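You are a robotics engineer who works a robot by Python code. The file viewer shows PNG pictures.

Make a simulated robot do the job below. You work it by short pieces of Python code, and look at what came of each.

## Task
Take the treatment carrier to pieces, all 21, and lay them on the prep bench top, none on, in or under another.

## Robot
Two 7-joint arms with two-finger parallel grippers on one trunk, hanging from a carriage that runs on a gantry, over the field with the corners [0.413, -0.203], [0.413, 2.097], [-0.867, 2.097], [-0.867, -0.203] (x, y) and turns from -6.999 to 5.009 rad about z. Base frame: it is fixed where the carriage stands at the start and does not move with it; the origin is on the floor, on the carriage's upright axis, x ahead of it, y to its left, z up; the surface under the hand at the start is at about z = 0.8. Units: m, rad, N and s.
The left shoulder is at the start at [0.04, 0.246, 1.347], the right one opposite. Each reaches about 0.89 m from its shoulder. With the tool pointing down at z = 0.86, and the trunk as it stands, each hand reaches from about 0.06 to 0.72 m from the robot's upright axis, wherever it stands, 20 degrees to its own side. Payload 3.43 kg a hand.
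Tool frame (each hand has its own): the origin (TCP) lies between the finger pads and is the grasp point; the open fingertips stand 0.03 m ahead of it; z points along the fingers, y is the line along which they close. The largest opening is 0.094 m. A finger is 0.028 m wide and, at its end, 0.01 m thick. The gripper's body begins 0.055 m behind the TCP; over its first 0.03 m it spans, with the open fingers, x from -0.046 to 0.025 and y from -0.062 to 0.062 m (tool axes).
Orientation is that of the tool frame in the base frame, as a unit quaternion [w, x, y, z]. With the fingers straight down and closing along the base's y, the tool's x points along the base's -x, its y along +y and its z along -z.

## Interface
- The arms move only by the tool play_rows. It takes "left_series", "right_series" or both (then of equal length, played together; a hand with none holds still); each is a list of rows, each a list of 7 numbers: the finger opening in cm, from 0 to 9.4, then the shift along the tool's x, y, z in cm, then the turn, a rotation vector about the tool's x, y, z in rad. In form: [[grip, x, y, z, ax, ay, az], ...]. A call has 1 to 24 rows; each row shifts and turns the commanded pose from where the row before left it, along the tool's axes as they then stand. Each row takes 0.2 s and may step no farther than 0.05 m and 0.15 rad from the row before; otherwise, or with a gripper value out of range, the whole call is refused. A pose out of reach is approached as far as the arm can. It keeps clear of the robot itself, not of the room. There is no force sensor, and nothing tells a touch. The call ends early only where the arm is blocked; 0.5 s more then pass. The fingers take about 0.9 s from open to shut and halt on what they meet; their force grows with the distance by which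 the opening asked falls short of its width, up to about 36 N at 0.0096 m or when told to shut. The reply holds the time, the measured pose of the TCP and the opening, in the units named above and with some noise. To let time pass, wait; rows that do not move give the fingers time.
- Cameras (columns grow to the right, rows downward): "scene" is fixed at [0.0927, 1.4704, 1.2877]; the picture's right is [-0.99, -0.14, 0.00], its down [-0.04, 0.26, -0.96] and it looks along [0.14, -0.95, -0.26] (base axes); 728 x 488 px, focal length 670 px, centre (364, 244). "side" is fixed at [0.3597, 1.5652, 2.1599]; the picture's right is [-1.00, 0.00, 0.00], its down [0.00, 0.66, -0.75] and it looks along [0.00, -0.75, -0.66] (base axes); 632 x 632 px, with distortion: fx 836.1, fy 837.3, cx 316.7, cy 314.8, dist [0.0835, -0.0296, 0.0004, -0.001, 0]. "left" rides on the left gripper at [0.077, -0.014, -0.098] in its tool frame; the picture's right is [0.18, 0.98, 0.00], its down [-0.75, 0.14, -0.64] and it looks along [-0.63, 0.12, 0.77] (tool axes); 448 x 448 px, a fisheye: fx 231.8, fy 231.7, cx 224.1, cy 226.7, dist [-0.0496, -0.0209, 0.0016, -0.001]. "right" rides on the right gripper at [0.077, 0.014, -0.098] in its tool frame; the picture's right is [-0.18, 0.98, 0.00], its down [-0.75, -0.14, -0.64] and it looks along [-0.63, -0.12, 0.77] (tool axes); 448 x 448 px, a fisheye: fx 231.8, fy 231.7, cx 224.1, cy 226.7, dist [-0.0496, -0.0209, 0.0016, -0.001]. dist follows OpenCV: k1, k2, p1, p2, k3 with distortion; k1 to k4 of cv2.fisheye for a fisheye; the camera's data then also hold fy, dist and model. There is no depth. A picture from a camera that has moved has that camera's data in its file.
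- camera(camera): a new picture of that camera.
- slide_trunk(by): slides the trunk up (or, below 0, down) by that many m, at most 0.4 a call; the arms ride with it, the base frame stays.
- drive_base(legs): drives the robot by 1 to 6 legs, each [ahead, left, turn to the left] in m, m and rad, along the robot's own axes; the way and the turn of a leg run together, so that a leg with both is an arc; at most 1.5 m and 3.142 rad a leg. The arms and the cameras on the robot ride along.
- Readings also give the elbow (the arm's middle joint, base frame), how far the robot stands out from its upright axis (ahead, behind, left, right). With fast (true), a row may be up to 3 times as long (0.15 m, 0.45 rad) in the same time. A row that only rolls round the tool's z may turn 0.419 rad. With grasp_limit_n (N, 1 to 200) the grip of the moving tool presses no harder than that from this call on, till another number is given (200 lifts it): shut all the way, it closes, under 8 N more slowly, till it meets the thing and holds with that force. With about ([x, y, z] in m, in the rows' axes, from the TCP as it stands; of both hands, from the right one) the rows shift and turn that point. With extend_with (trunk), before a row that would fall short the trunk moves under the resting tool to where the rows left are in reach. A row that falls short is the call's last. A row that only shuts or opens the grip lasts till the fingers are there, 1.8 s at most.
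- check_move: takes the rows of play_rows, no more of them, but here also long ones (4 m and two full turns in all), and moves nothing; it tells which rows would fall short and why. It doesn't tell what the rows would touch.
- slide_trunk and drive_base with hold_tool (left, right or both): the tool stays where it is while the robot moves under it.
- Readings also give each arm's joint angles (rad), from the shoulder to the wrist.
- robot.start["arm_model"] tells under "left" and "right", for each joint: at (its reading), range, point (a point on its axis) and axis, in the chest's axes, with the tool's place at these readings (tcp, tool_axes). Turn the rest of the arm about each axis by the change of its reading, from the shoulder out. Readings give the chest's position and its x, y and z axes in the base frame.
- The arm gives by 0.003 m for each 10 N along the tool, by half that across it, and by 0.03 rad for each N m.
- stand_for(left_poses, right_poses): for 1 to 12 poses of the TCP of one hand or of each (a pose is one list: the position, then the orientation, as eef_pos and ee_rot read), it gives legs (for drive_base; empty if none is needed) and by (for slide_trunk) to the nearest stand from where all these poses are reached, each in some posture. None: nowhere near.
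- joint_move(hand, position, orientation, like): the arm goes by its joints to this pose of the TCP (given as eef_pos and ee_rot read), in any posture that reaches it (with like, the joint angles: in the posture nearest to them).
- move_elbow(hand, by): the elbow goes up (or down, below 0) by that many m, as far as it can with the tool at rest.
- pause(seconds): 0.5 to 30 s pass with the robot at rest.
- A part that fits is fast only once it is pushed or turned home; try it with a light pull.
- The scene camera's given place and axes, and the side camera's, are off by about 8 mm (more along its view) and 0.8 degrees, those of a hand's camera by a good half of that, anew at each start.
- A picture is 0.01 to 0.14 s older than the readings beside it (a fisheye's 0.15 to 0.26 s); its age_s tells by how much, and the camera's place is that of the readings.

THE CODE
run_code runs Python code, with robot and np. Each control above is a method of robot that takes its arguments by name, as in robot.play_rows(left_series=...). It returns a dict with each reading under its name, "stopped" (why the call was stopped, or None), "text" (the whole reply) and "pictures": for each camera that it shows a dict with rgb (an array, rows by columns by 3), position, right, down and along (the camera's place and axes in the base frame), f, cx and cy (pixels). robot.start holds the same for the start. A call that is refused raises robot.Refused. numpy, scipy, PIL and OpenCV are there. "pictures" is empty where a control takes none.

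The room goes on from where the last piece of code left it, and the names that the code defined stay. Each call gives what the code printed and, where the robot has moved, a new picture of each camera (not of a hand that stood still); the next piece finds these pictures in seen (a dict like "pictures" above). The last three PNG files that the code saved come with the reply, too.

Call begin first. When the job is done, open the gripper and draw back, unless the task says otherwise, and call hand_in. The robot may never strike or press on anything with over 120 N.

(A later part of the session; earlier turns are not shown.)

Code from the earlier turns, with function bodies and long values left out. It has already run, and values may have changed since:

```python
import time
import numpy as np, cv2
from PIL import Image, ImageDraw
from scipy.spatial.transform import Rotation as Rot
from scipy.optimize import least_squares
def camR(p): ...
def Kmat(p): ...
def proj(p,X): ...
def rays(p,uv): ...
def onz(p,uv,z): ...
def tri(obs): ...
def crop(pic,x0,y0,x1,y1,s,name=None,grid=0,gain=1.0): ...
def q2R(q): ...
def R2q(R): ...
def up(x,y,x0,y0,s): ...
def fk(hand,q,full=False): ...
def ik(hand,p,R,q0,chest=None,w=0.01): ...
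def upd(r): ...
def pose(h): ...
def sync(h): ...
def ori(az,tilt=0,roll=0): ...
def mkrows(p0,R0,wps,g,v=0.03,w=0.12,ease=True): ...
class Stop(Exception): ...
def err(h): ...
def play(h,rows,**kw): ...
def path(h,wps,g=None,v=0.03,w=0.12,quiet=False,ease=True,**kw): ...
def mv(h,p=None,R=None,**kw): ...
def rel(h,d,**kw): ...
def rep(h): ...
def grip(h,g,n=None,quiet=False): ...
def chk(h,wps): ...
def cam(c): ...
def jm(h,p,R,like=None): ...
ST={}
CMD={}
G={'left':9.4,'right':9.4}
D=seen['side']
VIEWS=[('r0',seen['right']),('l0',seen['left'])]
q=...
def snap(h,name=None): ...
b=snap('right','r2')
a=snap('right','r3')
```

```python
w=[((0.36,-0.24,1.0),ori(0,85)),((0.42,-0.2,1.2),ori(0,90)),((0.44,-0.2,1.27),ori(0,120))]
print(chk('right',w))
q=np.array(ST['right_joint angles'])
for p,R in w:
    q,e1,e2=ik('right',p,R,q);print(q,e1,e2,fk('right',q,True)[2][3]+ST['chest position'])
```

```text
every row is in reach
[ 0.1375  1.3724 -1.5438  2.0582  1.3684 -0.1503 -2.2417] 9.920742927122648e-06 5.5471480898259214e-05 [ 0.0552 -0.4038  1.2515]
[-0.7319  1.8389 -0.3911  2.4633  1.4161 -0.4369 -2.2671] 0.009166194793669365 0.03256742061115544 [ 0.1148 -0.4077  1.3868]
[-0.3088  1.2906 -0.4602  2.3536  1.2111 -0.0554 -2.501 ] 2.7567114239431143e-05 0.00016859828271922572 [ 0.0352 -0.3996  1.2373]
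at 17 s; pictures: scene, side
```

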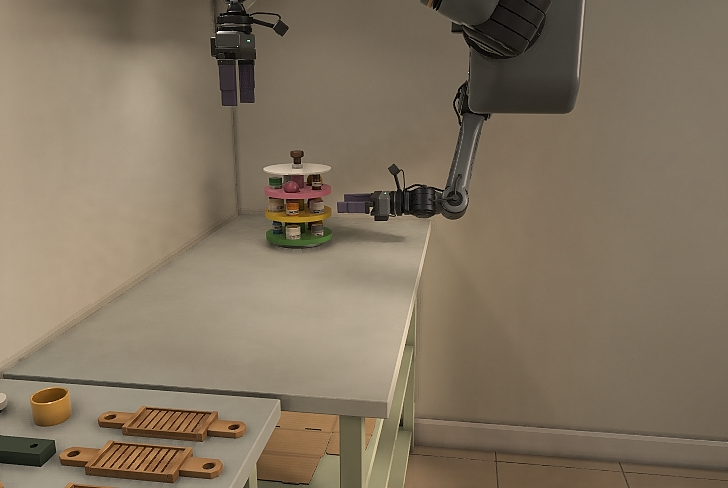

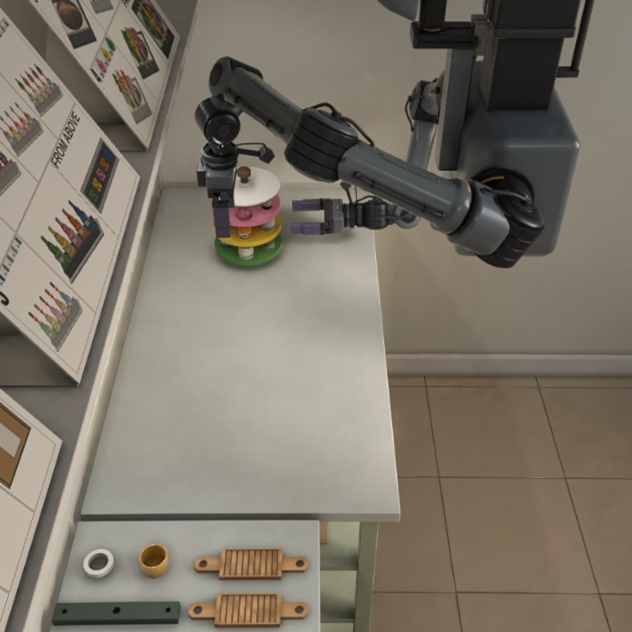

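```python
path('right',[((0.37,-0.25,1.08),ori(0,85)),((0.45,-0.22,1.2),ori(0,100)),((0.45,-0.2,1.27),ori(0,135))]);print(ST['right_elbow'],ST['stands out']);a=snap('right')
crop(a,0,0,448,300,2,'a.png',grid=20)
```

```text
right t 21.7 p [ 0.4497 -0.1996  1.2703] err mm [-0.3  0.4  0.3] deg [0.26 0.18 0.02] open 0.0941 q [ 0.15  1.19 -0.91  2.15  1.4   0.16 -2.46]
[0.0765, -0.3839, 1.2041] [0.586, 0.094, 0.314, 0.631]
at 22 s; pictures: scene, right, side, a.png
```

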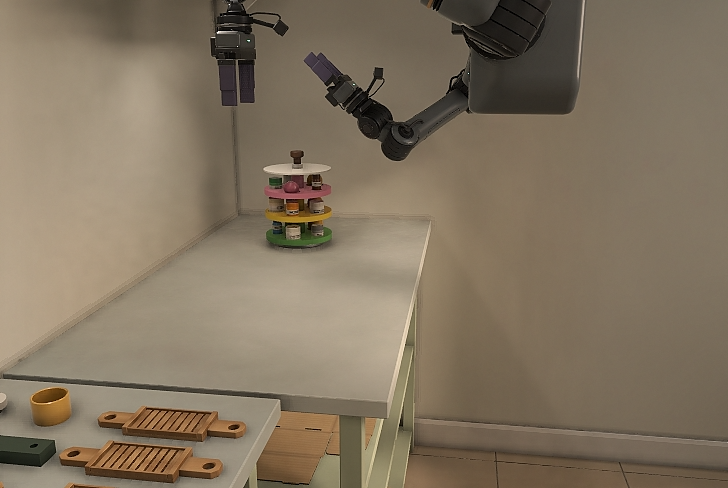

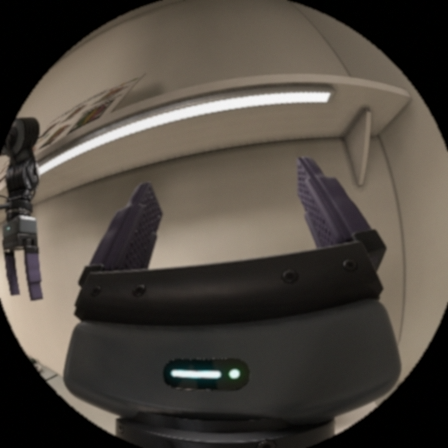

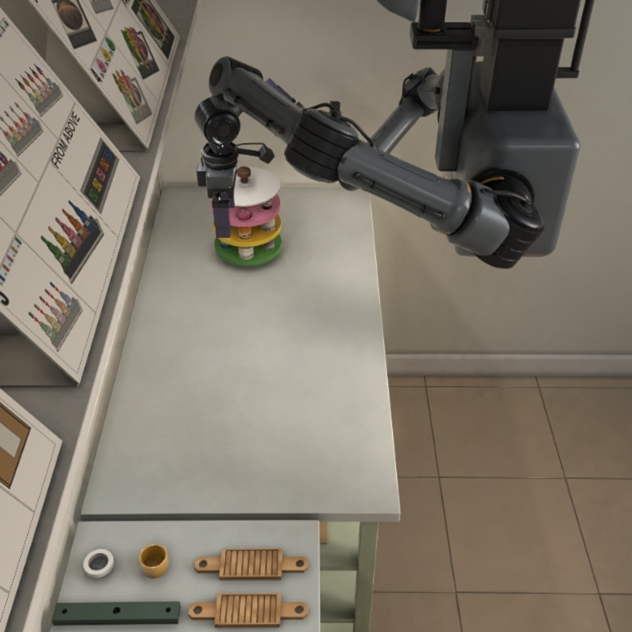

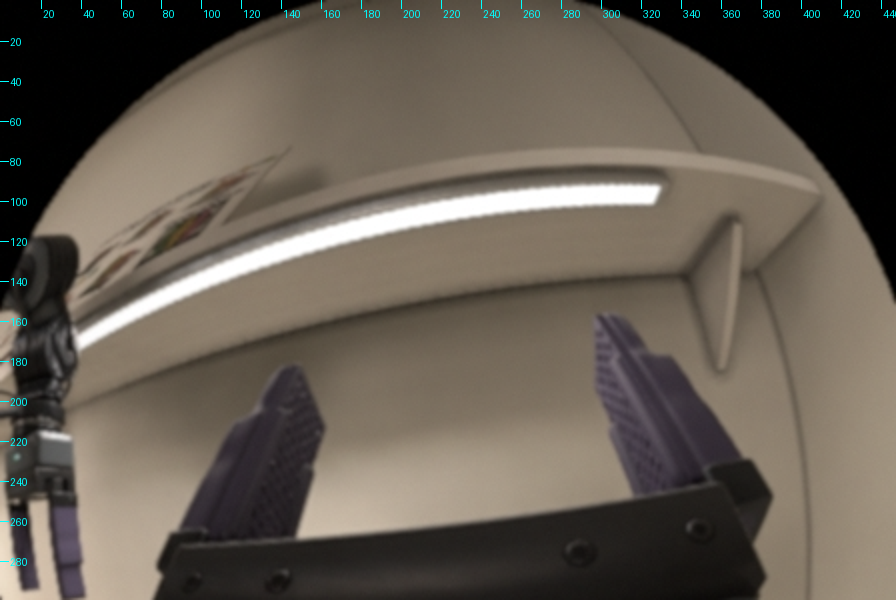

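```python
o=a['position']
for uv in [(260,140),(200,151),(330,136)]:
    d=rays(a,uv)[0];print('wall joint',o+d*(0.82-o[0])/d[0])
d=rays(a,(260,140))[0];zs=(o+d*(0.82-o[0])/d[0])[2]
for uv in [(260,83),(200,91),(330,81),(409,96)]: print('front',onz(a,uv,zs))
print(onz(D,(94,420),zs+.02),onz(D,(198,0),zs+.02))
```

```text
wall joint [ 0.82   -0.2636  1.4913]
wall joint [ 0.82   -0.1198  1.4885]
wall joint [ 0.82   -0.4421  1.4858]
front [ 0.6044 -0.2627  1.4913]
front [ 0.6007 -0.1702  1.4913]
front [ 0.6026 -0.3819  1.4913]
front [ 0.6051 -0.5896  1.4913]
[0.5877 0.9864 1.5113] [ 0.5998 -0.1447  1.5113]
at 22 s; pictures: none, as the robot has not moved
```

```python
w=[((0.45,-0.22,1.2),ori(0,100)),((0.44,-0.25,1.14),ori(0,45)),((0.534,-0.262,1.11),ori(0,0))]
print(chk('right',w))
path('right',w[:2],w=0.14);a=snap('right','r4');print(ST['right_elbow'],ST['stands out'])
path('right',w[2:],w=0.14);b=snap('right','r5');print(ST['right_elbow'],ST['stands out'])
print(chk('right',[((0.534,-0.262,1.11),ori(90,0))]))
print(chk('right',[((0.534,-0.262,1.11),ori(-90,0)),((0.534,-0.262,1.11),ori(-179,0))]))
crop(a,110,0,340,230,4,'a.png',grid=20);crop(b,110,0,340,230,4,'b.png',grid=20)
```

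```text
every row is in reach
right t 25.3 p [ 0.4395 -0.2502  1.1392] err mm [-0.5 -0.2 -0.8] deg [ 0.11 -0.03  0.04] open 0.0941 q [-0.16  2.32 -0.46  2.36 -0.02 -0.37 -0.91]
[0.0986, -0.3374, 1.5607] [0.586, 0.094, 0.314, 0.585]
right t 27.4 p [ 0.535  -0.2614  1.1103] err mm [1.  0.6 0.3] deg [ 0.   -0.11  0.  ] open 0.0941 q [-0.85  2.48  0.34  1.54 -0.85  0.57 -0.83]
[0.265, -0.2795, 1.506] [0.641, 0.094, 0.314, 0.524]
every row is in reach
every row is in reach
at 27 s; pictures: scene, right, side, a.png, b.png
```

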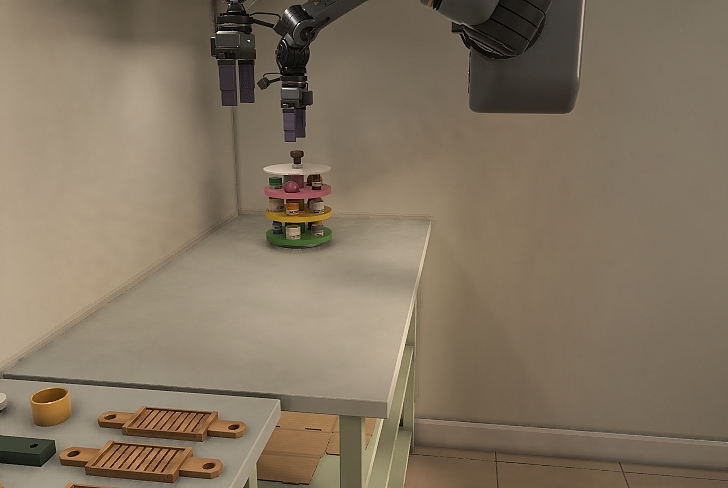

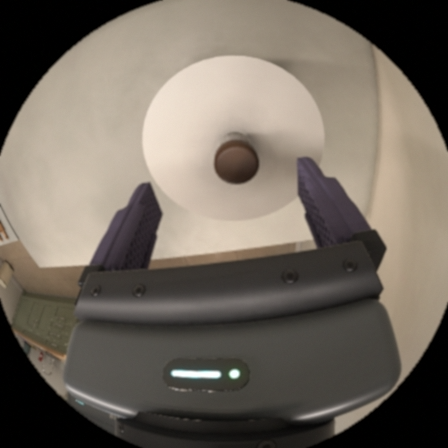

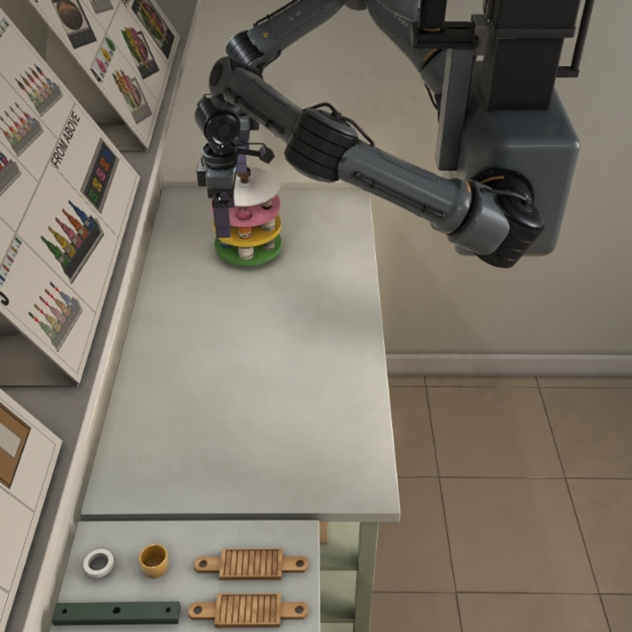

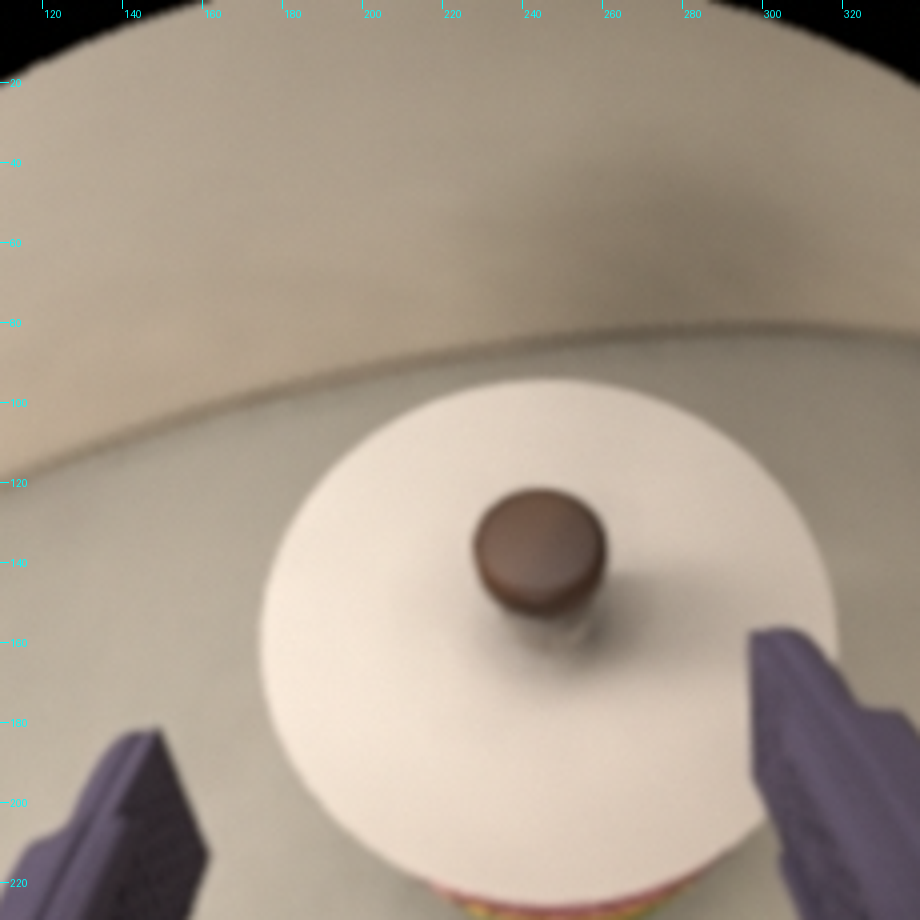

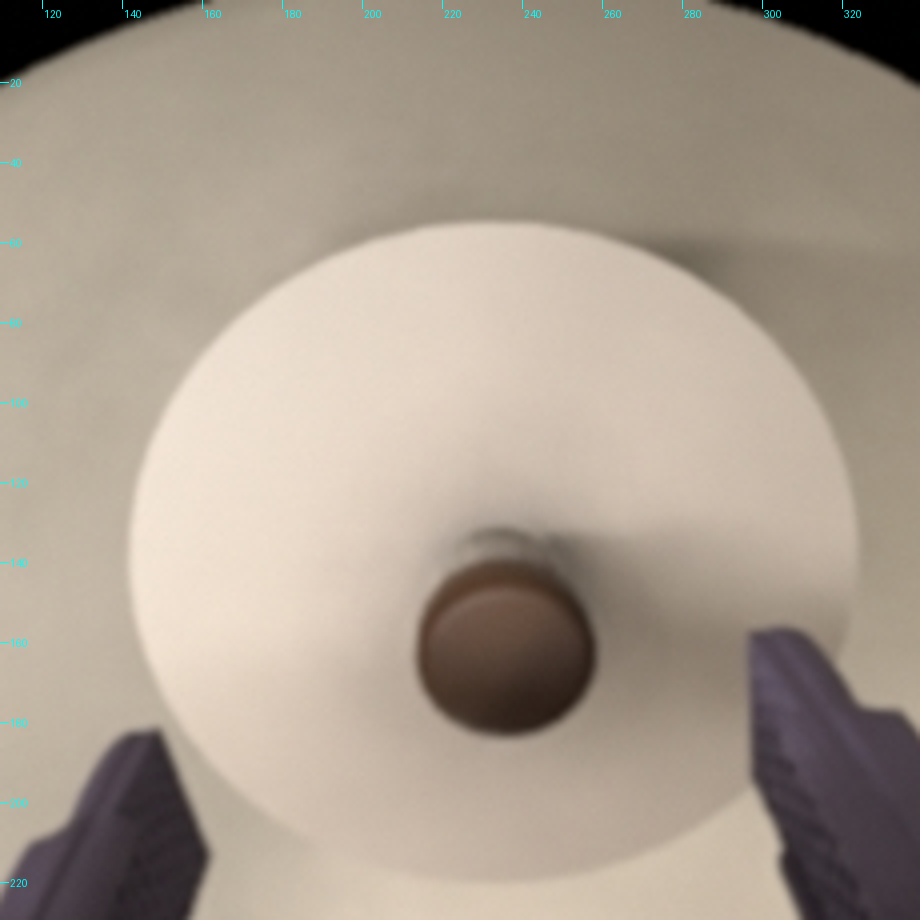

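```python
for az,n in [(80,'r6'),(0,None),(-90,'r7'),(-179,'r8')]:
    mv('right',(0.534,-0.262,1.11),ori(az,0),w=0.145)
    if n: snap('right',n)
print(ST['right_elbow'],ST['stands out'])
w=[((0.45,0.2,1.2),ori(180)),((0.45,0.22,1.15),ori(90)),((0.48,0.2,1.1),ori(0)),((0.50,0.1,1.05),ori(-80,30)),((0.50,0.0,1.0),ori(-80,70))]
print(chk('left',w))
path('left',w[:4],w=0.145);snap('left','l1')
path('left',w[4:],w=0.145);snap('left','l2')
print(ST['left_elbow'])
```

```text
right t 30.1 p [ 0.5326 -0.261   1.109 ] err mm [-1.4  1.  -1. ] deg [-0.01 -0.16  0.18] open 0.0941 q [-0.86  2.46  0.37  1.54 -0.88  0.55 -2.25]
right t 32.8 p [ 0.5334 -0.2614  1.1069] err mm [-0.6  0.6 -3.1] deg [ 0.   -0.11  0.  ] open 0.0941 q [-0.96  2.35  0.62  1.49 -1.11  0.44 -0.98]
right t 35.6 p [ 0.5339 -0.262   1.1119] err mm [-0.1  0.   1.9] deg [-0.16 -0.    0.16] open 0.0941 q [-1.01  2.31  0.72  1.48 -1.19  0.4   0.56]
right t 38.5 p [ 0.5334 -0.2602  1.1107] err mm [-0.6  1.8  0.7] deg [-0.23  0.11  0.15] open 0.0941 q [-1.01  2.32  0.71  1.47 -1.18  0.41  2.11]
[0.258, -0.3136, 1.4591] [0.589, 0.094, 0.314, 0.562]
left hand would fall short: row 1 (row 1: joint 5, 7 at its end (1 is at the shoulder); short by 0.005 m and 0.0 rad; another posture of the arm reaches the last pose; with extend_with the robot looks for a place from which the rows are in reach)
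left t 44.8 p [0.5312 0.2952 1.1221] err mm [ 31.2 195.2  72.1] deg [  0.3   -0.05 122.68] open 0.0941 q [ 2.18  0.06 -2.34  1.8  -1.14  0.09  0.76]
left t 46.6 p [0.6129 0.3481 1.0738] err mm [112.9 348.1  73.8] deg [  0.7    2.44 122.33] open 0.0941 q [ 1.82 -0.19 -2.56  1.45 -1.45 -0.44  0.92]
[0.3688, 0.3344, 1.4079]
at 47 s; pictures: scene, right, left, side
```

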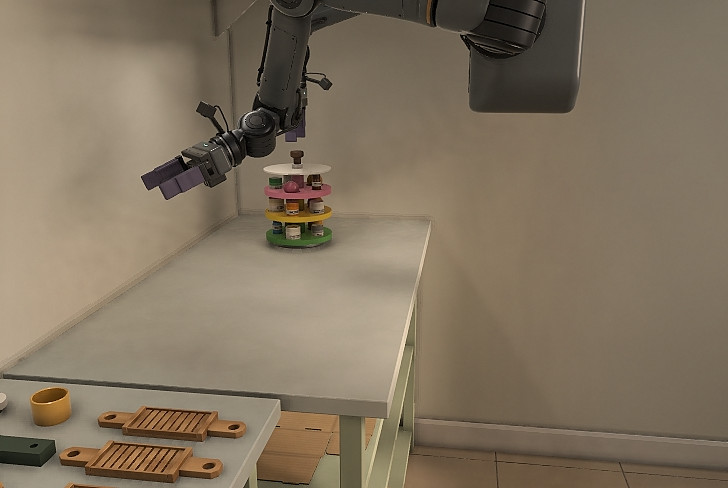

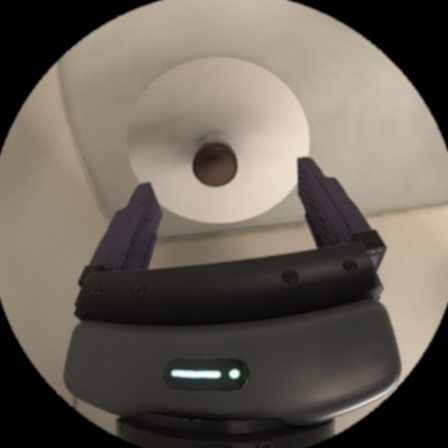

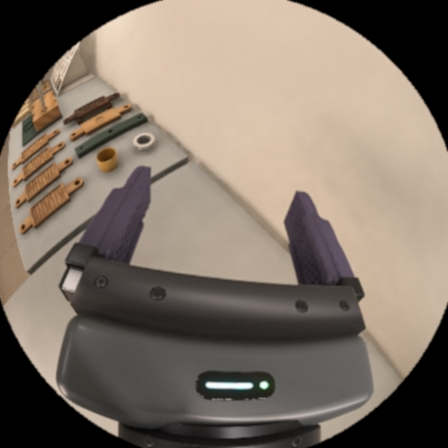

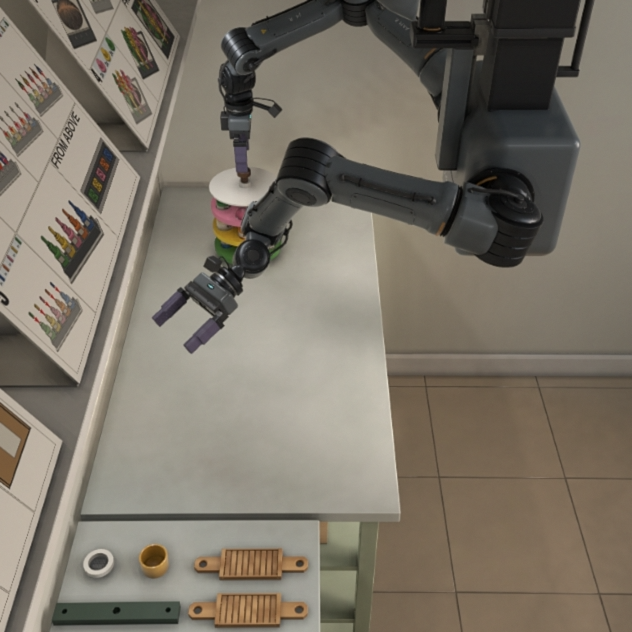

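```python
print(ST['text'])
lib3=r'''
def advance(p,R,rows):
    for r in rows:
        p=p+R@np.array(r[1:4])/100;R=R@Rot.from_rotvec(r[4:7]).as_matrix()
    return p,R
def play(h,rows,tol=0.008,**kw):
    for i in range(0,len(rows),24):
        ch=rows[i:i+24]
        if any(abs(x)>1e-9 for r in ch for x in r[1:]):
            t=robot.check_move(**{h+'_series':ch})['text']
            if 'every row is in reach' not in t:
                print('NOT PLAYED:',t);raise Stop('reach')
        r=upd(robot.play_rows(**{h+'_series':ch},**kw))
        CMD[h]=advance(*CMD[h],ch);e=err(h)
        if r['stopped'] or 'short' in r['text'] or np.linalg.norm(e[0])>tol*1000 or np.linalg.norm(e[1])>4:
            print('STOPPED',r['stopped'],e);print(r['text']);sync(h);raise Stop(r['stopped'])
    return r
def path(h,wps,g=None,v=0.03,w=0.12,quiet=False,ease=True,**kw):
    if g is not None: G[h]=g
    p0,R0=CMD[h];W=[];Rl=R0;pl=p0
    for p,R in wps:
        R=Rl if R is None else R;p=pl if p is None else np.asarray(p,float);W.append((p,R));Rl=R;pl=p
    rows=mkrows(p0,R0,W,G[h],v,w,ease)
    if len(rows)>24:
        t=chk(h,W)
        if 'every row is in reach' not in t: print('NOT PLAYED:',t);raise Stop('reach')
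    r=play(h,rows,**kw);CMD[h]=W[-1]
    if not quiet: rep(h)
    return r
'''
open('lib3.py','w').write(lib3);exec(lib3);sync('left')
VIEWS=[v for v in VIEWS if v[0] not in('l1','l2')]
print(pose('left'))
w=[((0.52,0.33,1.08),ori(42,20)),((0.50,0.25,1.08),ori(0,0)),((0.50,0.1,1.05),ori(-80,30)),((0.50,0.0,1.0),ori(-80,70))]
print(chk('left',w))
```

```text
time: 46.6
left_eef_pos: [0.6129, 0.3481, 1.0738]
left_ee_rot: [-0.201, 0.773, 0.3, 0.521]
left_opening: 0.0941
left_joint angles: [1.824, -0.188, -2.564, 1.452, -1.454, -0.443, 0.925]
left_elbow: [0.3688, 0.3344, 1.4079]
right_eef_pos: [0.5336, -0.2604, 1.1112]
right_ee_rot: [0.0, -0.011, 1.0, -0.001]
right_opening: 0.0941
right_joint angles: [-1.005, 2.321, 0.698, 1.477, -1.171, 0.41, 2.115]
right_elbow: [0.2581, -0.3145, 1.4601]
left joints allow a turn about the tool's z of: [3.84, -2.094]
trunk travel left (down, up): [-0.5, 0.281]
robot x, y, heading: [-0.0004, 0.1677, -0.003]
stands out: [0.675, 0.094, 0.313, 0.562]
chest position: [0.0002, 0.1692, 1.349]
chest axes: [[1.0, -0.0048, 0.0003], [0.0048, 1.0, 0.0], [-0.0003, 0.0, 1.0]]
(array([0.6129, 0.3481, 1.0738]), array([[ 0.2767,  0.6737,  0.6853],
       [ 0.2545, -0.739 ,  0.6237],
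       [ 0.9266,  0.0019, -0.3759]]))
every row is in reach
at 47 s; pictures: scene, side
```

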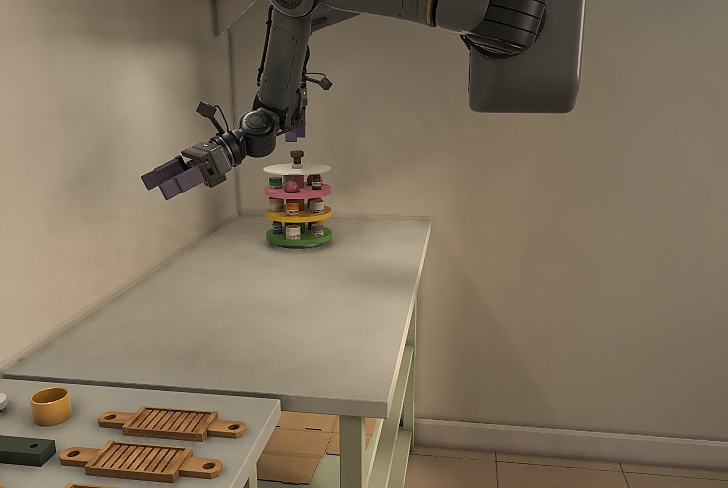

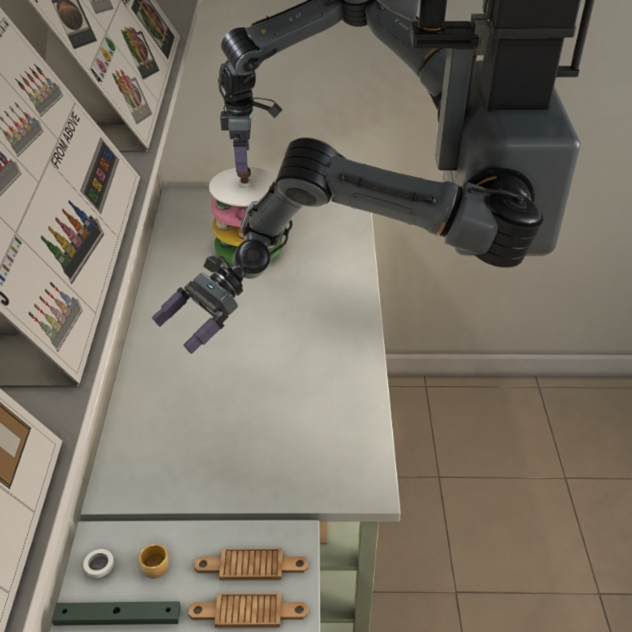

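```python
path('left',w[:2],w=0.145)
path('left',w[2:3],w=0.145);snap('left','l1')
path('left',w[3:],w=0.145);snap('left','l2')
print(ST['left_elbow'])
```

```text
left t 50.2 p [0.4989 0.2496 1.0793] err mm [-1.1 -0.4 -0.7] deg [ 0.34 -0.11 -0.11] open 0.0941 q [ 2.02  0.23 -2.21  1.69 -1.    0.37 -0.15]
left t 53.1 p [0.5011 0.0991 1.0497] err mm [ 1.1 -0.9 -0.3] deg [ 0.33 -0.24 -0.02] open 0.0941 q [ 1.88  0.18 -2.24  1.67 -0.41  0.18 -1.38]
left t 55.1 p [ 0.4993 -0.0011  1.0012] err mm [-0.7 -1.1  1.2] deg [ 0.08 -0.14  0.4 ] open 0.0941 q [ 1.37  0.21 -2.15  1.44  0.27  0.08 -1.73]
[0.3676, 0.458, 1.2643]
at 55 s; pictures: scene, left, side
```

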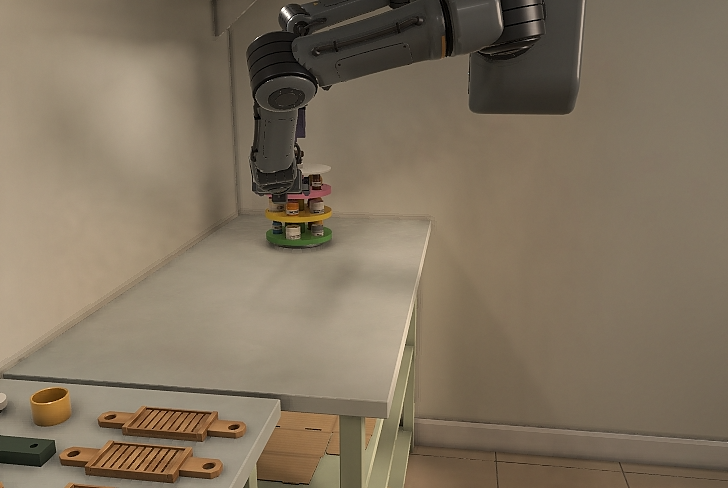

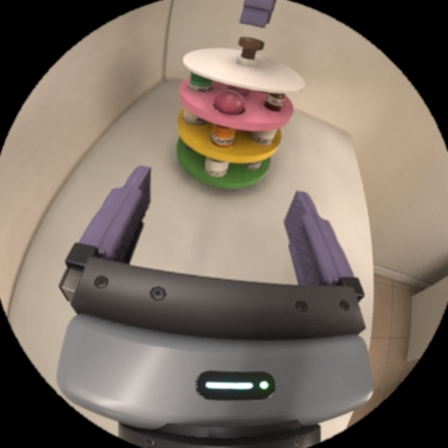

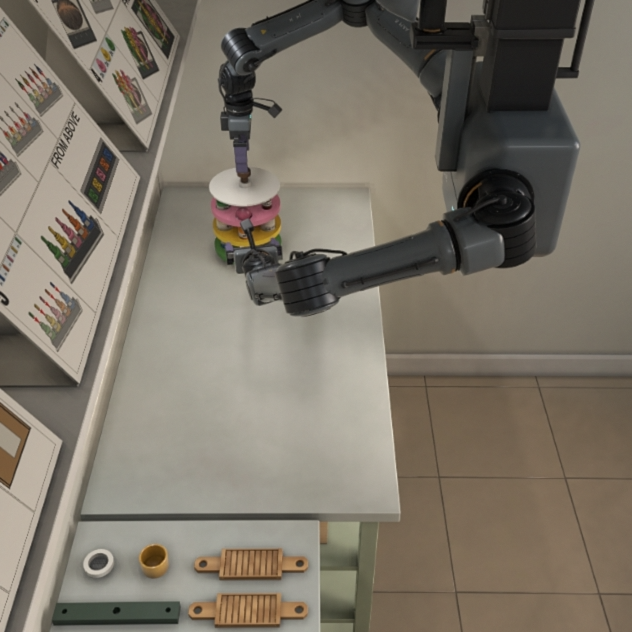

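```python
lib4=r'''
from scipy.ndimage import map_coordinates, gaussian_filter
from scipy.spatial import ConvexHull
CAL=globals().get('CAL',{'left':np.zeros(6),'right':np.zeros(6)})
def corr(p,c):
    R=camR(p);q=dict(p);q['position']=np.asarray(p['position'])+R.T@c[:3]
    R2=Rot.from_rotvec(c[3:]).as_matrix()@R;q['right'],q['down'],q['along']=R2;return q
TH=np.linspace(0,2*np.pi,72,endpoint=False)
def circ(x,y,z,r,th=TH): return np.c_[x+r*np.cos(th),y+r*np.sin(th),np.full(len(th),z)]
def sil(p,x,y,z0,z1,r):
    uv=proj(p,np.r_[circ(x,y,z0,r),circ(x,y,z1,r)]);return uv[ConvexHull(uv).vertices]
def resample(poly,n):
    P=np.r_[poly,poly[:1]];s=np.r_[0,np.cumsum(np.linalg.norm(np.diff(P,axis=0),axis=1))];t=np.linspace(0,s[-1],n,endpoint=False)
    Q=np.c_[np.interp(t,s,P[:,0]),np.interp(t,s,P[:,1])];T=np.roll(Q,-1,0)-np.roll(Q,1,0);N=np.c_[T[:,1],-T[:,0]];N/=np.linalg.norm(N,axis=1,keepdims=True)
    return Q,N
def edges(p,poly,n=40,k=4,thr=3):
    Q,N=resample(poly,n);im=np.asarray(p['rgb']).astype(float);t=np.arange(-k,k+.01,.25);out=[]
    for q,nn in zip(Q,N):
        if not(5<q[0]<im.shape[1]-5 and 5<q[1]<im.shape[0]-5): continue
        tt=np.array([-nn[1],nn[0]]);v=0
        for o in(-1,0,1):
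            xy=q+o*tt+t[:,None]*nn
            v=v+np.stack([map_coordinates(im[:,:,c],[xy[:,1],xy[:,0]],order=1) for c in range(3)],1)/3
        v=gaussian_filter(v,(2,0),mode='nearest');g=np.linalg.norm(np.gradient(v,axis=0),axis=1)*4;i=np.argmax(g)
        if 1<i<len(t)-2 and g[i]>thr: out.append(q+t[i]*nn)
    return np.array(out).reshape(-1,2)
def sdist(poly,pts):
    A=poly;B=np.roll(poly,-1,0);T=B-A;N=np.c_[T[:,1],-T[:,0]];N/=np.maximum(np.linalg.norm(N,axis=1,keepdims=True),1e-9)
    return ((pts[:,None,:]-A[None])*N[None]).sum(2).max(1)
def show(p,box,s,name=None,polys=(),pts=(),grid=20,gain=1.0,labels=()):
    x0,y0,x1,y1=[int(b) for b in box];im=crop(p,x0,y0,x1,y1,s,None,grid,gain);d=ImageDraw.Draw(im)
    f=lambda q:((q[0]-x0+.5)*s,(q[1]-y0+.5)*s)
    for po in polys: d.line([f(q) for q in po]+[f(po[0])],fill=(0,255,0))
    for q in pts: u,v=f(q);d.ellipse([u-2,v-2,u+2,v+2],fill=(255,0,0))
    for q,t in labels: d.text(f(q),t,fill=(0,0,255))
    if name: im.save(name)
    return im
def mont(ims,cols,name):
    w=max(i.size[0] for i in ims);h=max(i.size[1] for i in ims);rows=(len(ims)+cols-1)//cols
    M=Image.new('RGB',(w*cols,h*rows))
    for k,i in enumerate(ims): M.paste(i,((k%cols)*w,(k//cols)*h))
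    M.save(name)
'''
open('lib4.py','w').write(lib4);exec(lib4)
V=dict(VIEWS)
X,res=tri([(V['r1'],(220.5,68.5)),(V['r2'],(216,52)),(V['r3'],(211,24)),(V['r4'],(244.5,137.5)),(V['r5'],(236,161.5)),(V['r8'],(215.5,164))]);print(X,res)
x0=np.r_[np.zeros(12),X[0],X[1],X[2]+.007,0.013,0.017, X[0],X[1],1.006,0.09]
def models(x): return dict(knob=(x[12],x[13],x[14]-x[15],x[14],x[16]),lid=(x[17],x[18],x[19]-.003,x[19],x[20]))
def pc(n,x): return corr(V[n],x[:6] if n[0]=='r' else x[6:12])
names=[n for n in V if n!='l0']
ims=[show(V[n],(110,0,340,230),1.6,polys=[sil(pc(n,x0),*m) for m in models(x0).values()],grid=0) for n in names]
mont(ims,4,'a.png');print(names)
```

```text
[ 0.5352 -0.2712  1.0436] [[-2.2, 1.3], [-0.4, 0.7], [-1.2, 1.8], [0.8, 1.0], [0.9, 5.0], [-3.9, 7.7]]
['r0', 'r1', 'r2', 'r3', 'r4', 'r5', 'r6', 'r7', 'r8', 'l1', 'l2']
at 55 s; pictures: a.png
```

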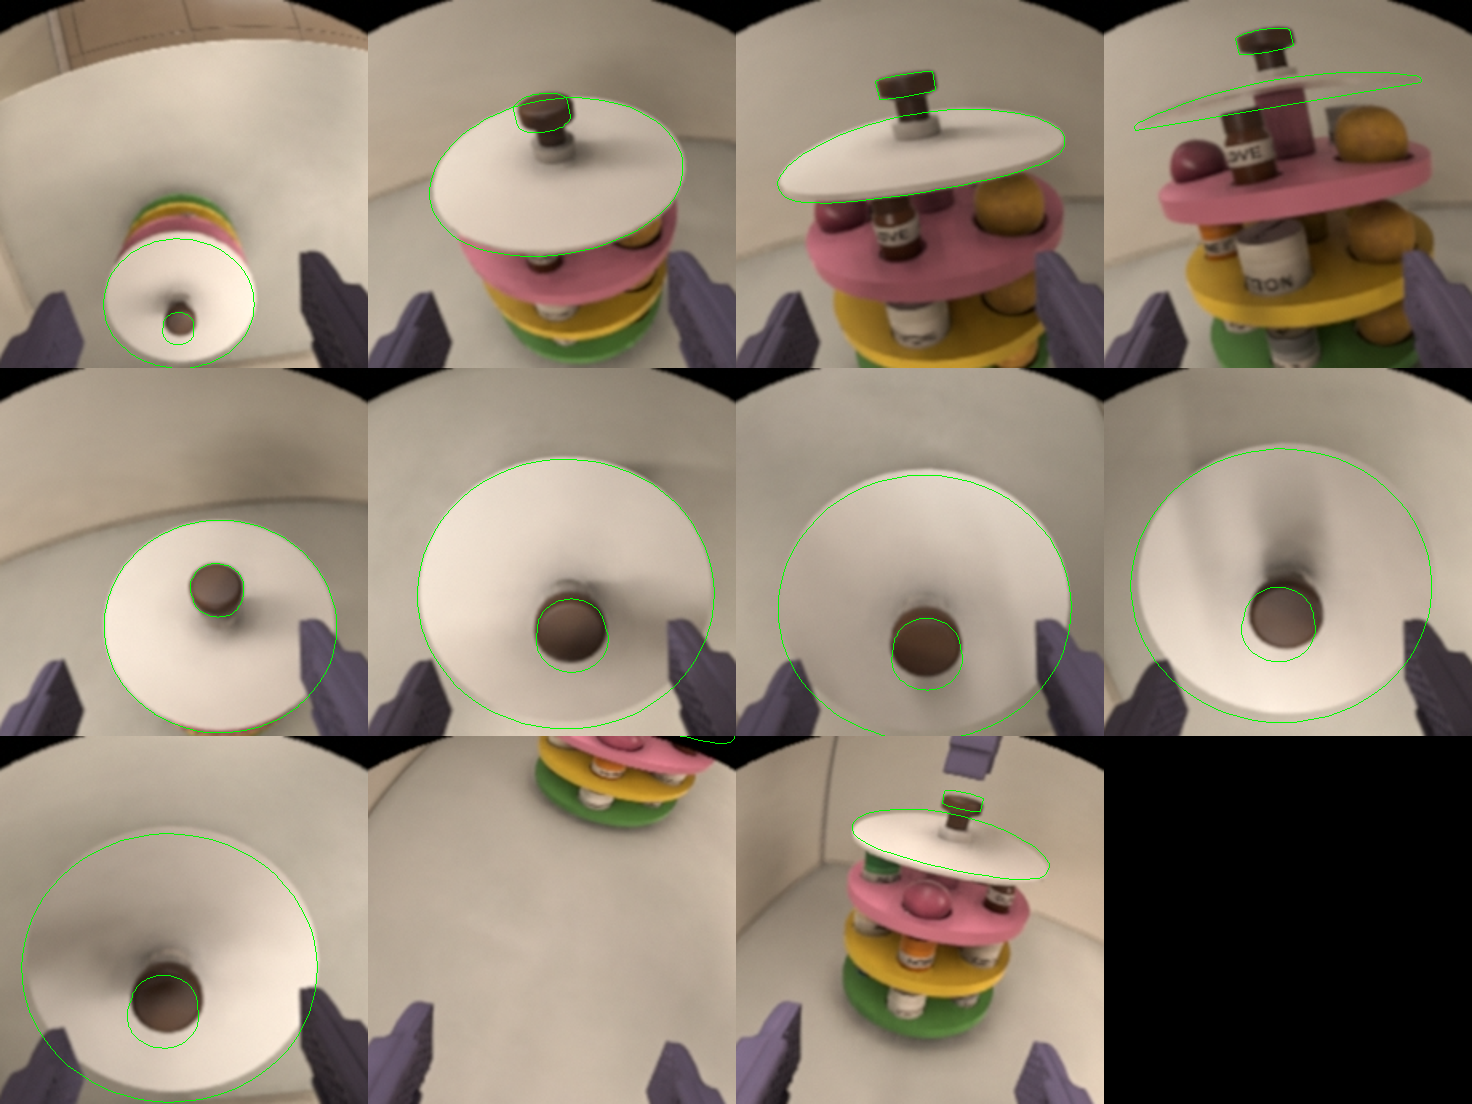

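```python
names=[n for n in V if n not in('l0','l1')]
x=x0.copy()
for it,k in enumerate([9,6,4,3,2.5]):
    E=[]
    for n in names:
        for mn,m in models(x).items():
            if mn=='lid' and n=='r3': continue
            e=edges(V[n],sil(pc(n,x),*m),30 if mn=='knob' else 50,k)
            if len(e): E.append((n,mn,e))
    def f(x):
        ms=models(x);pcs={n:pc(n,x) for n in names}
        r=[sdist(sil(pcs[n],*ms[mn]),e) for n,mn,e in E]
        pri=np.r_[x[0:3]/.004,x[3:6]/.008,x[6:9]/.004,x[9:12]/.008]
        return np.r_[np.concatenate(r),pri]
    s=least_squares(f,x,loss='soft_l1',f_scale=0.5,x_scale=1e-3);x=s.x
    print(np.median(np.abs(s.fun)),x[:6]*1000,x[6:12]*1000,x[12:])
ims=[show(V[n],(110,0,340,230),1.6,polys=[sil(pc(n,x),*m) for m in models(x).values()],grid=0) for n in names]
mont(ims,4,'a.png');XCAL=x.copy()
```

```text
0.4465835555429026 [-0.3361  2.6141  0.939   6.502  -0.0485  9.8895] [ 1.3787 -3.6977 -0.1363  2.985   2.4481 -1.8008] [ 0.5339 -0.2698  1.0468  0.0125  0.017   0.5338 -0.2702  1.0028  0.0897]
0.45877812009755076 [-0.4559  2.5781  1.3728  6.3393 -0.3116  9.4457] [ 1.5298 -3.708  -1.998   7.6249  3.0655 -1.8913] [ 0.5337 -0.2698  1.0465  0.0124  0.017   0.5337 -0.2701  1.0026  0.0896]
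0.48879075049573806 [-0.4459  2.6292  1.4743  6.0979 -0.0893  8.867 ] [ 1.5622 -3.5846 -2.0126  7.3865  3.3709 -2.1084] [ 0.5337 -0.2699  1.0465  0.0126  0.017   0.5337 -0.2702  1.0025  0.0896]
0.47573900542466785 [-0.4602  2.7174  1.2872  6.022  -0.1363  8.9527] [ 1.5526 -3.4416 -1.9669  6.7641  3.2637 -2.0942] [ 0.5337 -0.2699  1.0466  0.0127  0.017   0.5337 -0.2702  1.0026  0.0896]
0.47441209203909873 [-0.4765  2.7219  1.217   6.136  -0.1435  8.7826] [ 1.5696 -3.3088 -1.6561  5.7949  3.1877 -2.1215] [ 0.5337 -0.2699  1.0466  0.0125  0.017   0.5337 -0.2702  1.0026  0.0897]
at 55 s; pictures: a.png
```

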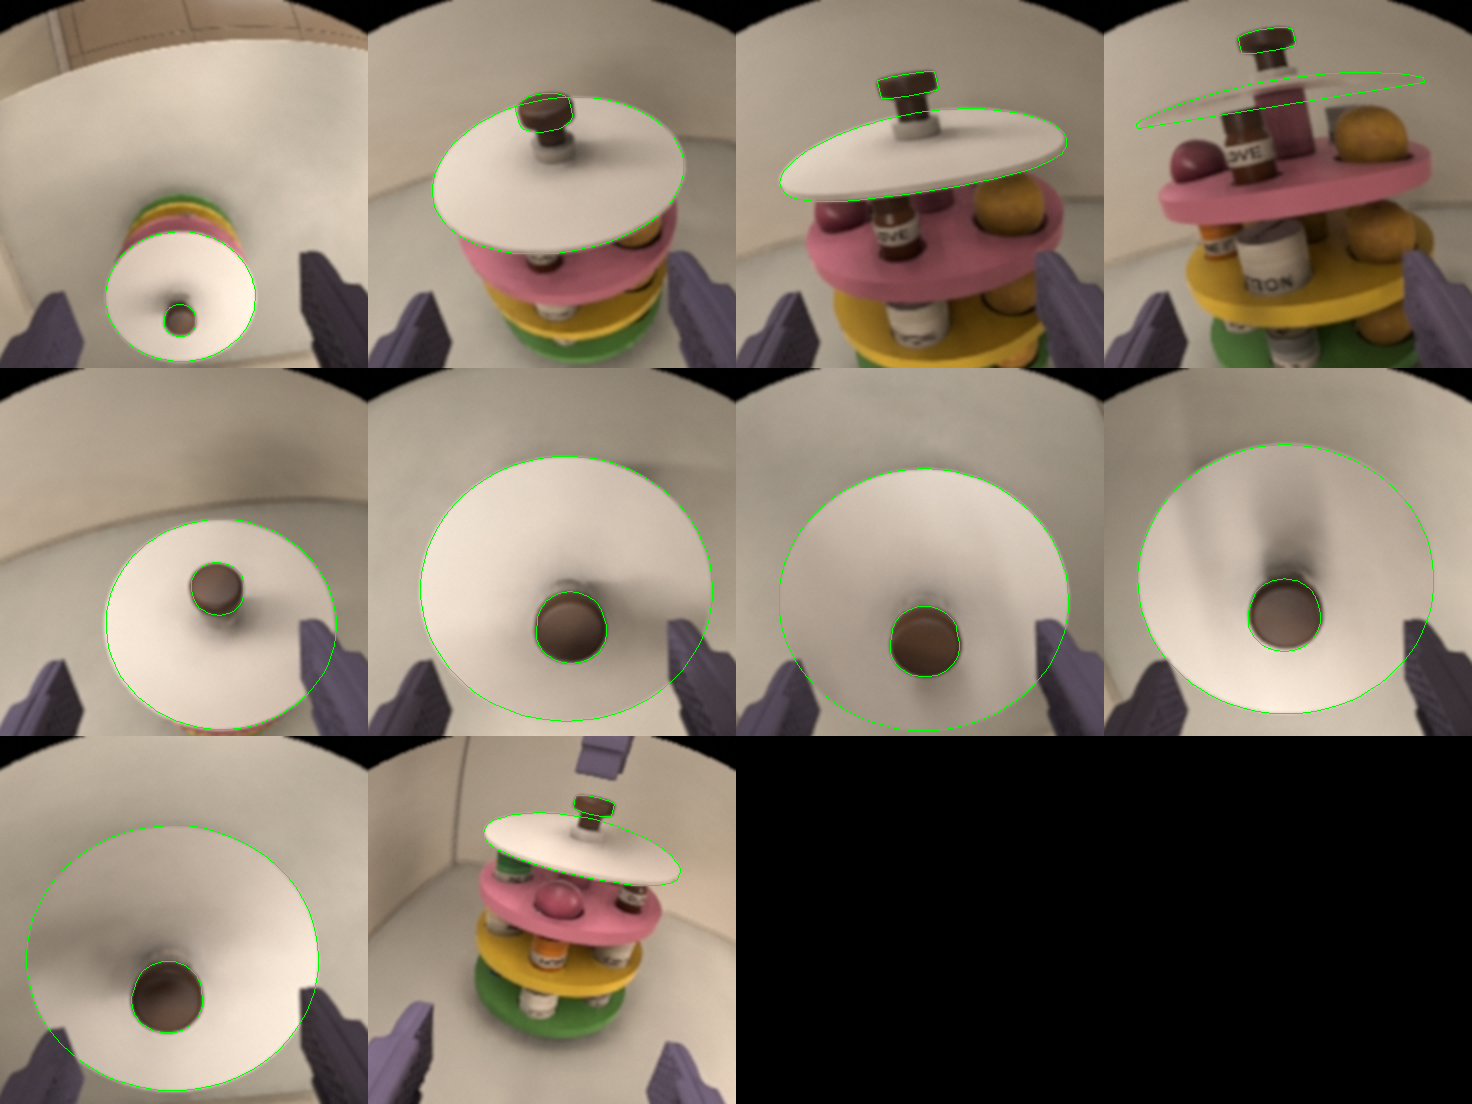

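```python
CAL['right']=XCAL[:6].copy();CAL['left']=XCAL[6:12].copy()
def snap(h,name=None):
    time.sleep(0.35);raw=cam(h);p=corr(raw,CAL[h]);p['raw']=raw;p['tcp']=pose(h)
    if name: V2[name]=p
    return p
V2={n:corr(V[n],CAL['right' if n[0]=='r' else 'left']) for n in V}
for n in V2: V2[n]['raw']=V[n]
CX,CY=0.5337,-0.2700
mv('left',(0.505,-0.11,0.96),ori(-80,88));la=snap('left','l3')
mv('right',(CX,CY,1.10),ori(-120,0),g=6.0,w=0.145)
mv('right',(CX,CY,1.051),None,v=0.015)
lb=snap('left');rb=snap('right')
show(la,(110,0,340,230),4,'a.png');show(lb,(110,0,340,230),4,'b.png')
```

```text
left t 56.9 p [ 0.5068 -0.1086  0.9575] err mm [ 1.8  1.4 -2.5] deg [ 0.09 -0.17 -0.13] open 0.0941 q [ 0.96 -0.17 -2.    0.73  0.52  0.41 -1.79]
right t 59.2 p [ 0.5345 -0.2706  1.101 ] err mm [ 0.8 -0.6  1. ] deg [-0.26 -0.02  0.  ] open 0.06 q [-0.93  2.39  0.5   1.49 -1.    0.49  1.16]
right t 60.8 p [ 0.5337 -0.2704  1.0504] err mm [ 0.  -0.4 -0.6] deg [-0.26 -0.02  0.  ] open 0.06 q [-1.04  2.39  0.5   1.48 -0.92  0.44  1.18]
at 61 s; pictures: scene, right, left, side, a.png, b.png
```

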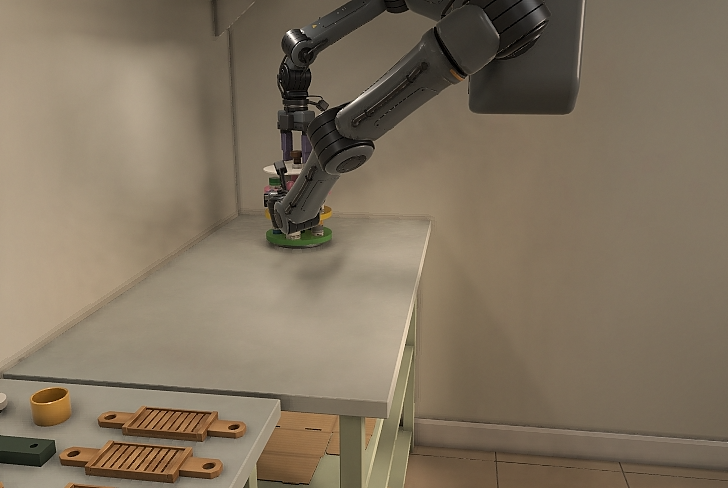

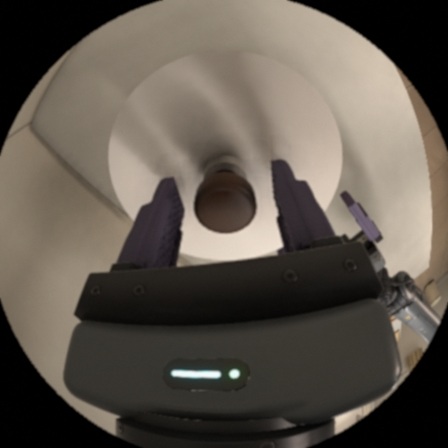

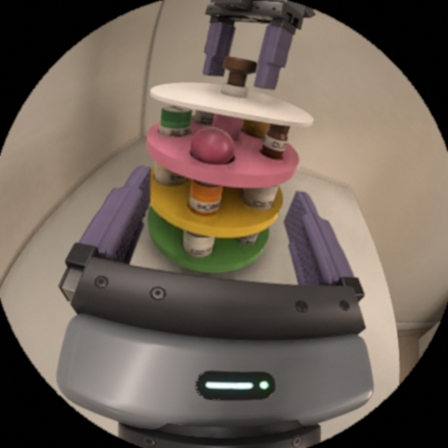

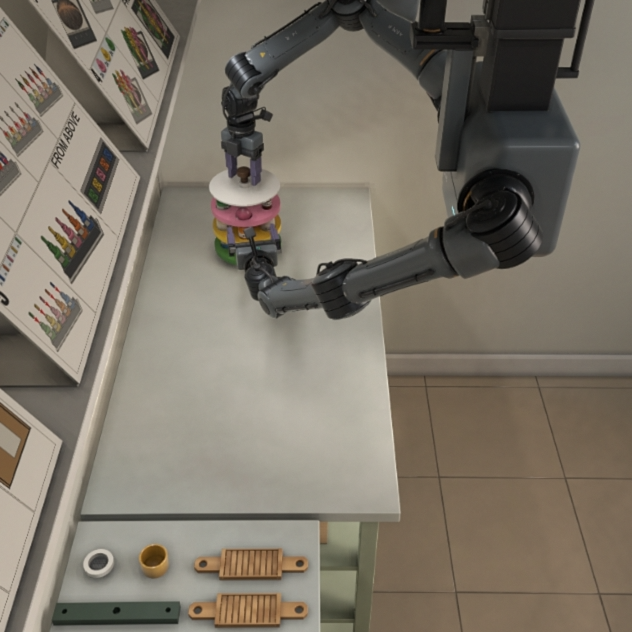

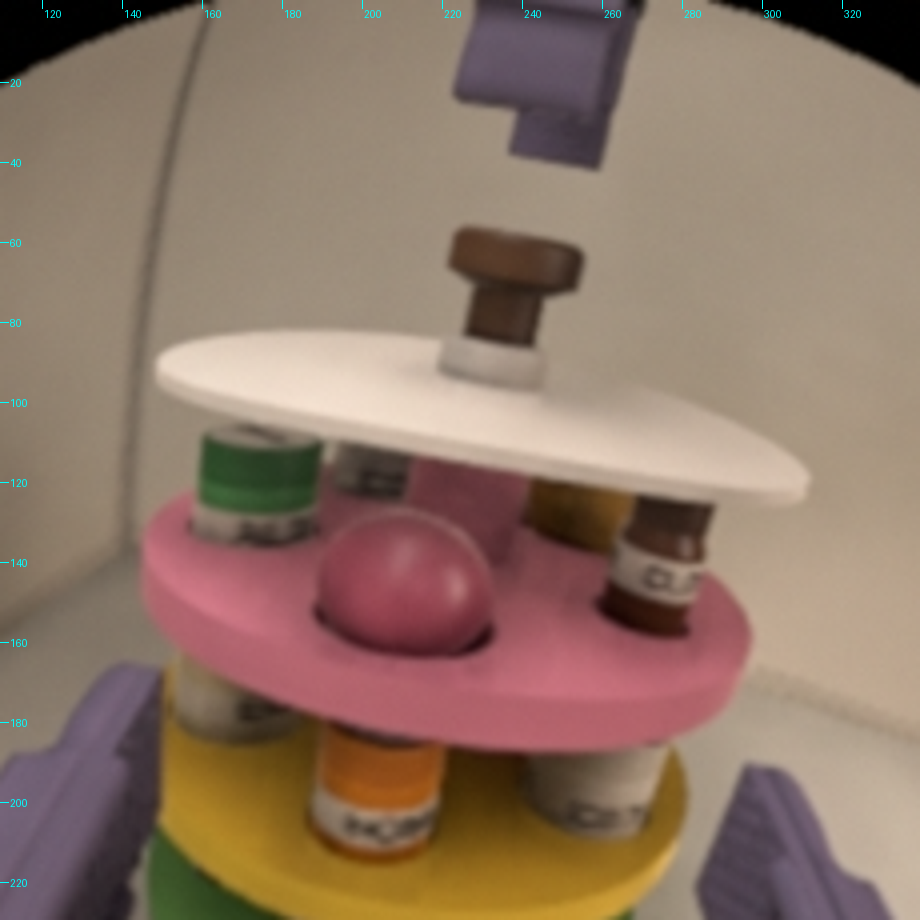

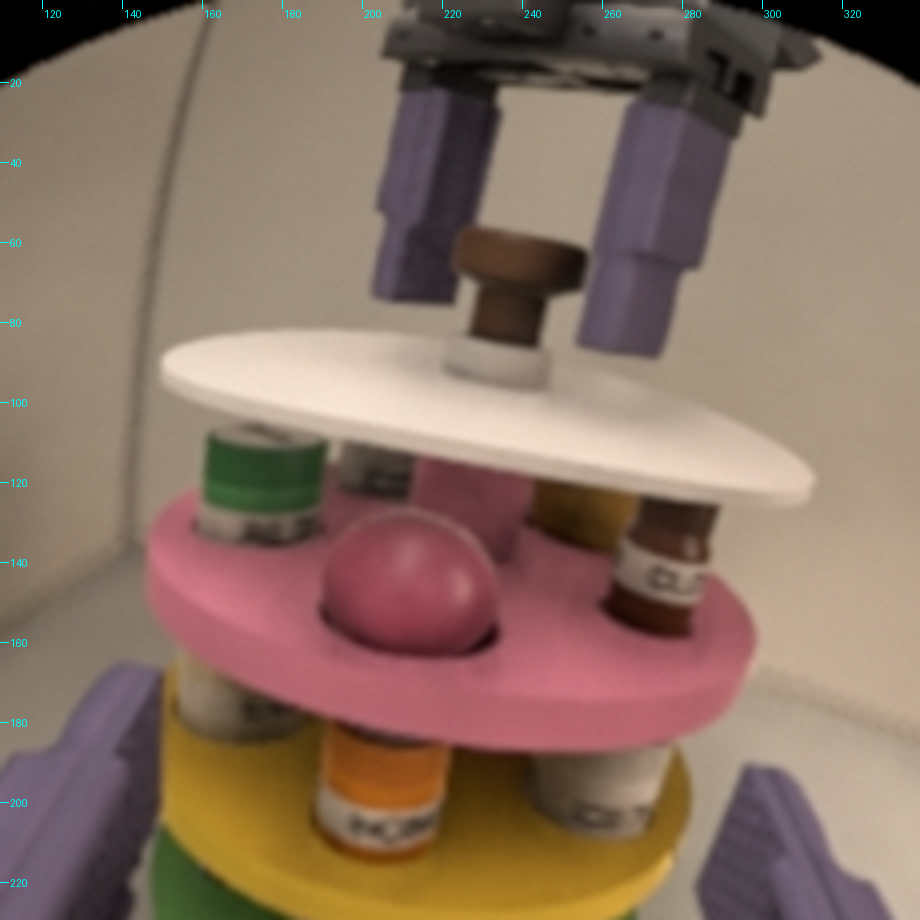

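```python
grip('right',0,n=10)
l0=snap('left');r0=snap('right')
rel('right',[0,0,0.005],v=0.002)
l1=snap('left');r1=snap('right');rep('right')
mont([show(l0,(140,10,320,280),3.5),show(l1,(140,10,320,280),3.5)],2,'a.png')
mont([show(r0,(160,130,290,260),4),show(r1,(160,130,290,260),4)],2,'b.png')
```

```text
right t 63.1 p [ 0.5342 -0.2706  1.0505] err mm [ 0.5 -0.6 -0.5] deg [-0.2  -0.11 -0.16] open 0.0345 q [-1.04  2.39  0.5   1.48 -0.92  0.43  1.18]
right t 64.0 p [ 0.532  -0.2694  1.0539] err mm [-1.7  0.6 -2.1] deg [-0.26 -0.02 -0.16] open 0.0346 q [-1.03  2.39  0.5   1.48 -0.92  0.44  1.18]
right t 64.0 p [ 0.532  -0.2694  1.0539] err mm [-1.7  0.6 -2.1] deg [-0.26 -0.02 -0.16] open 0.0346 q [-1.03  2.39  0.5   1.48 -0.92  0.44  1.18]
at 64 s; pictures: scene, right, side, a.png, b.png
```

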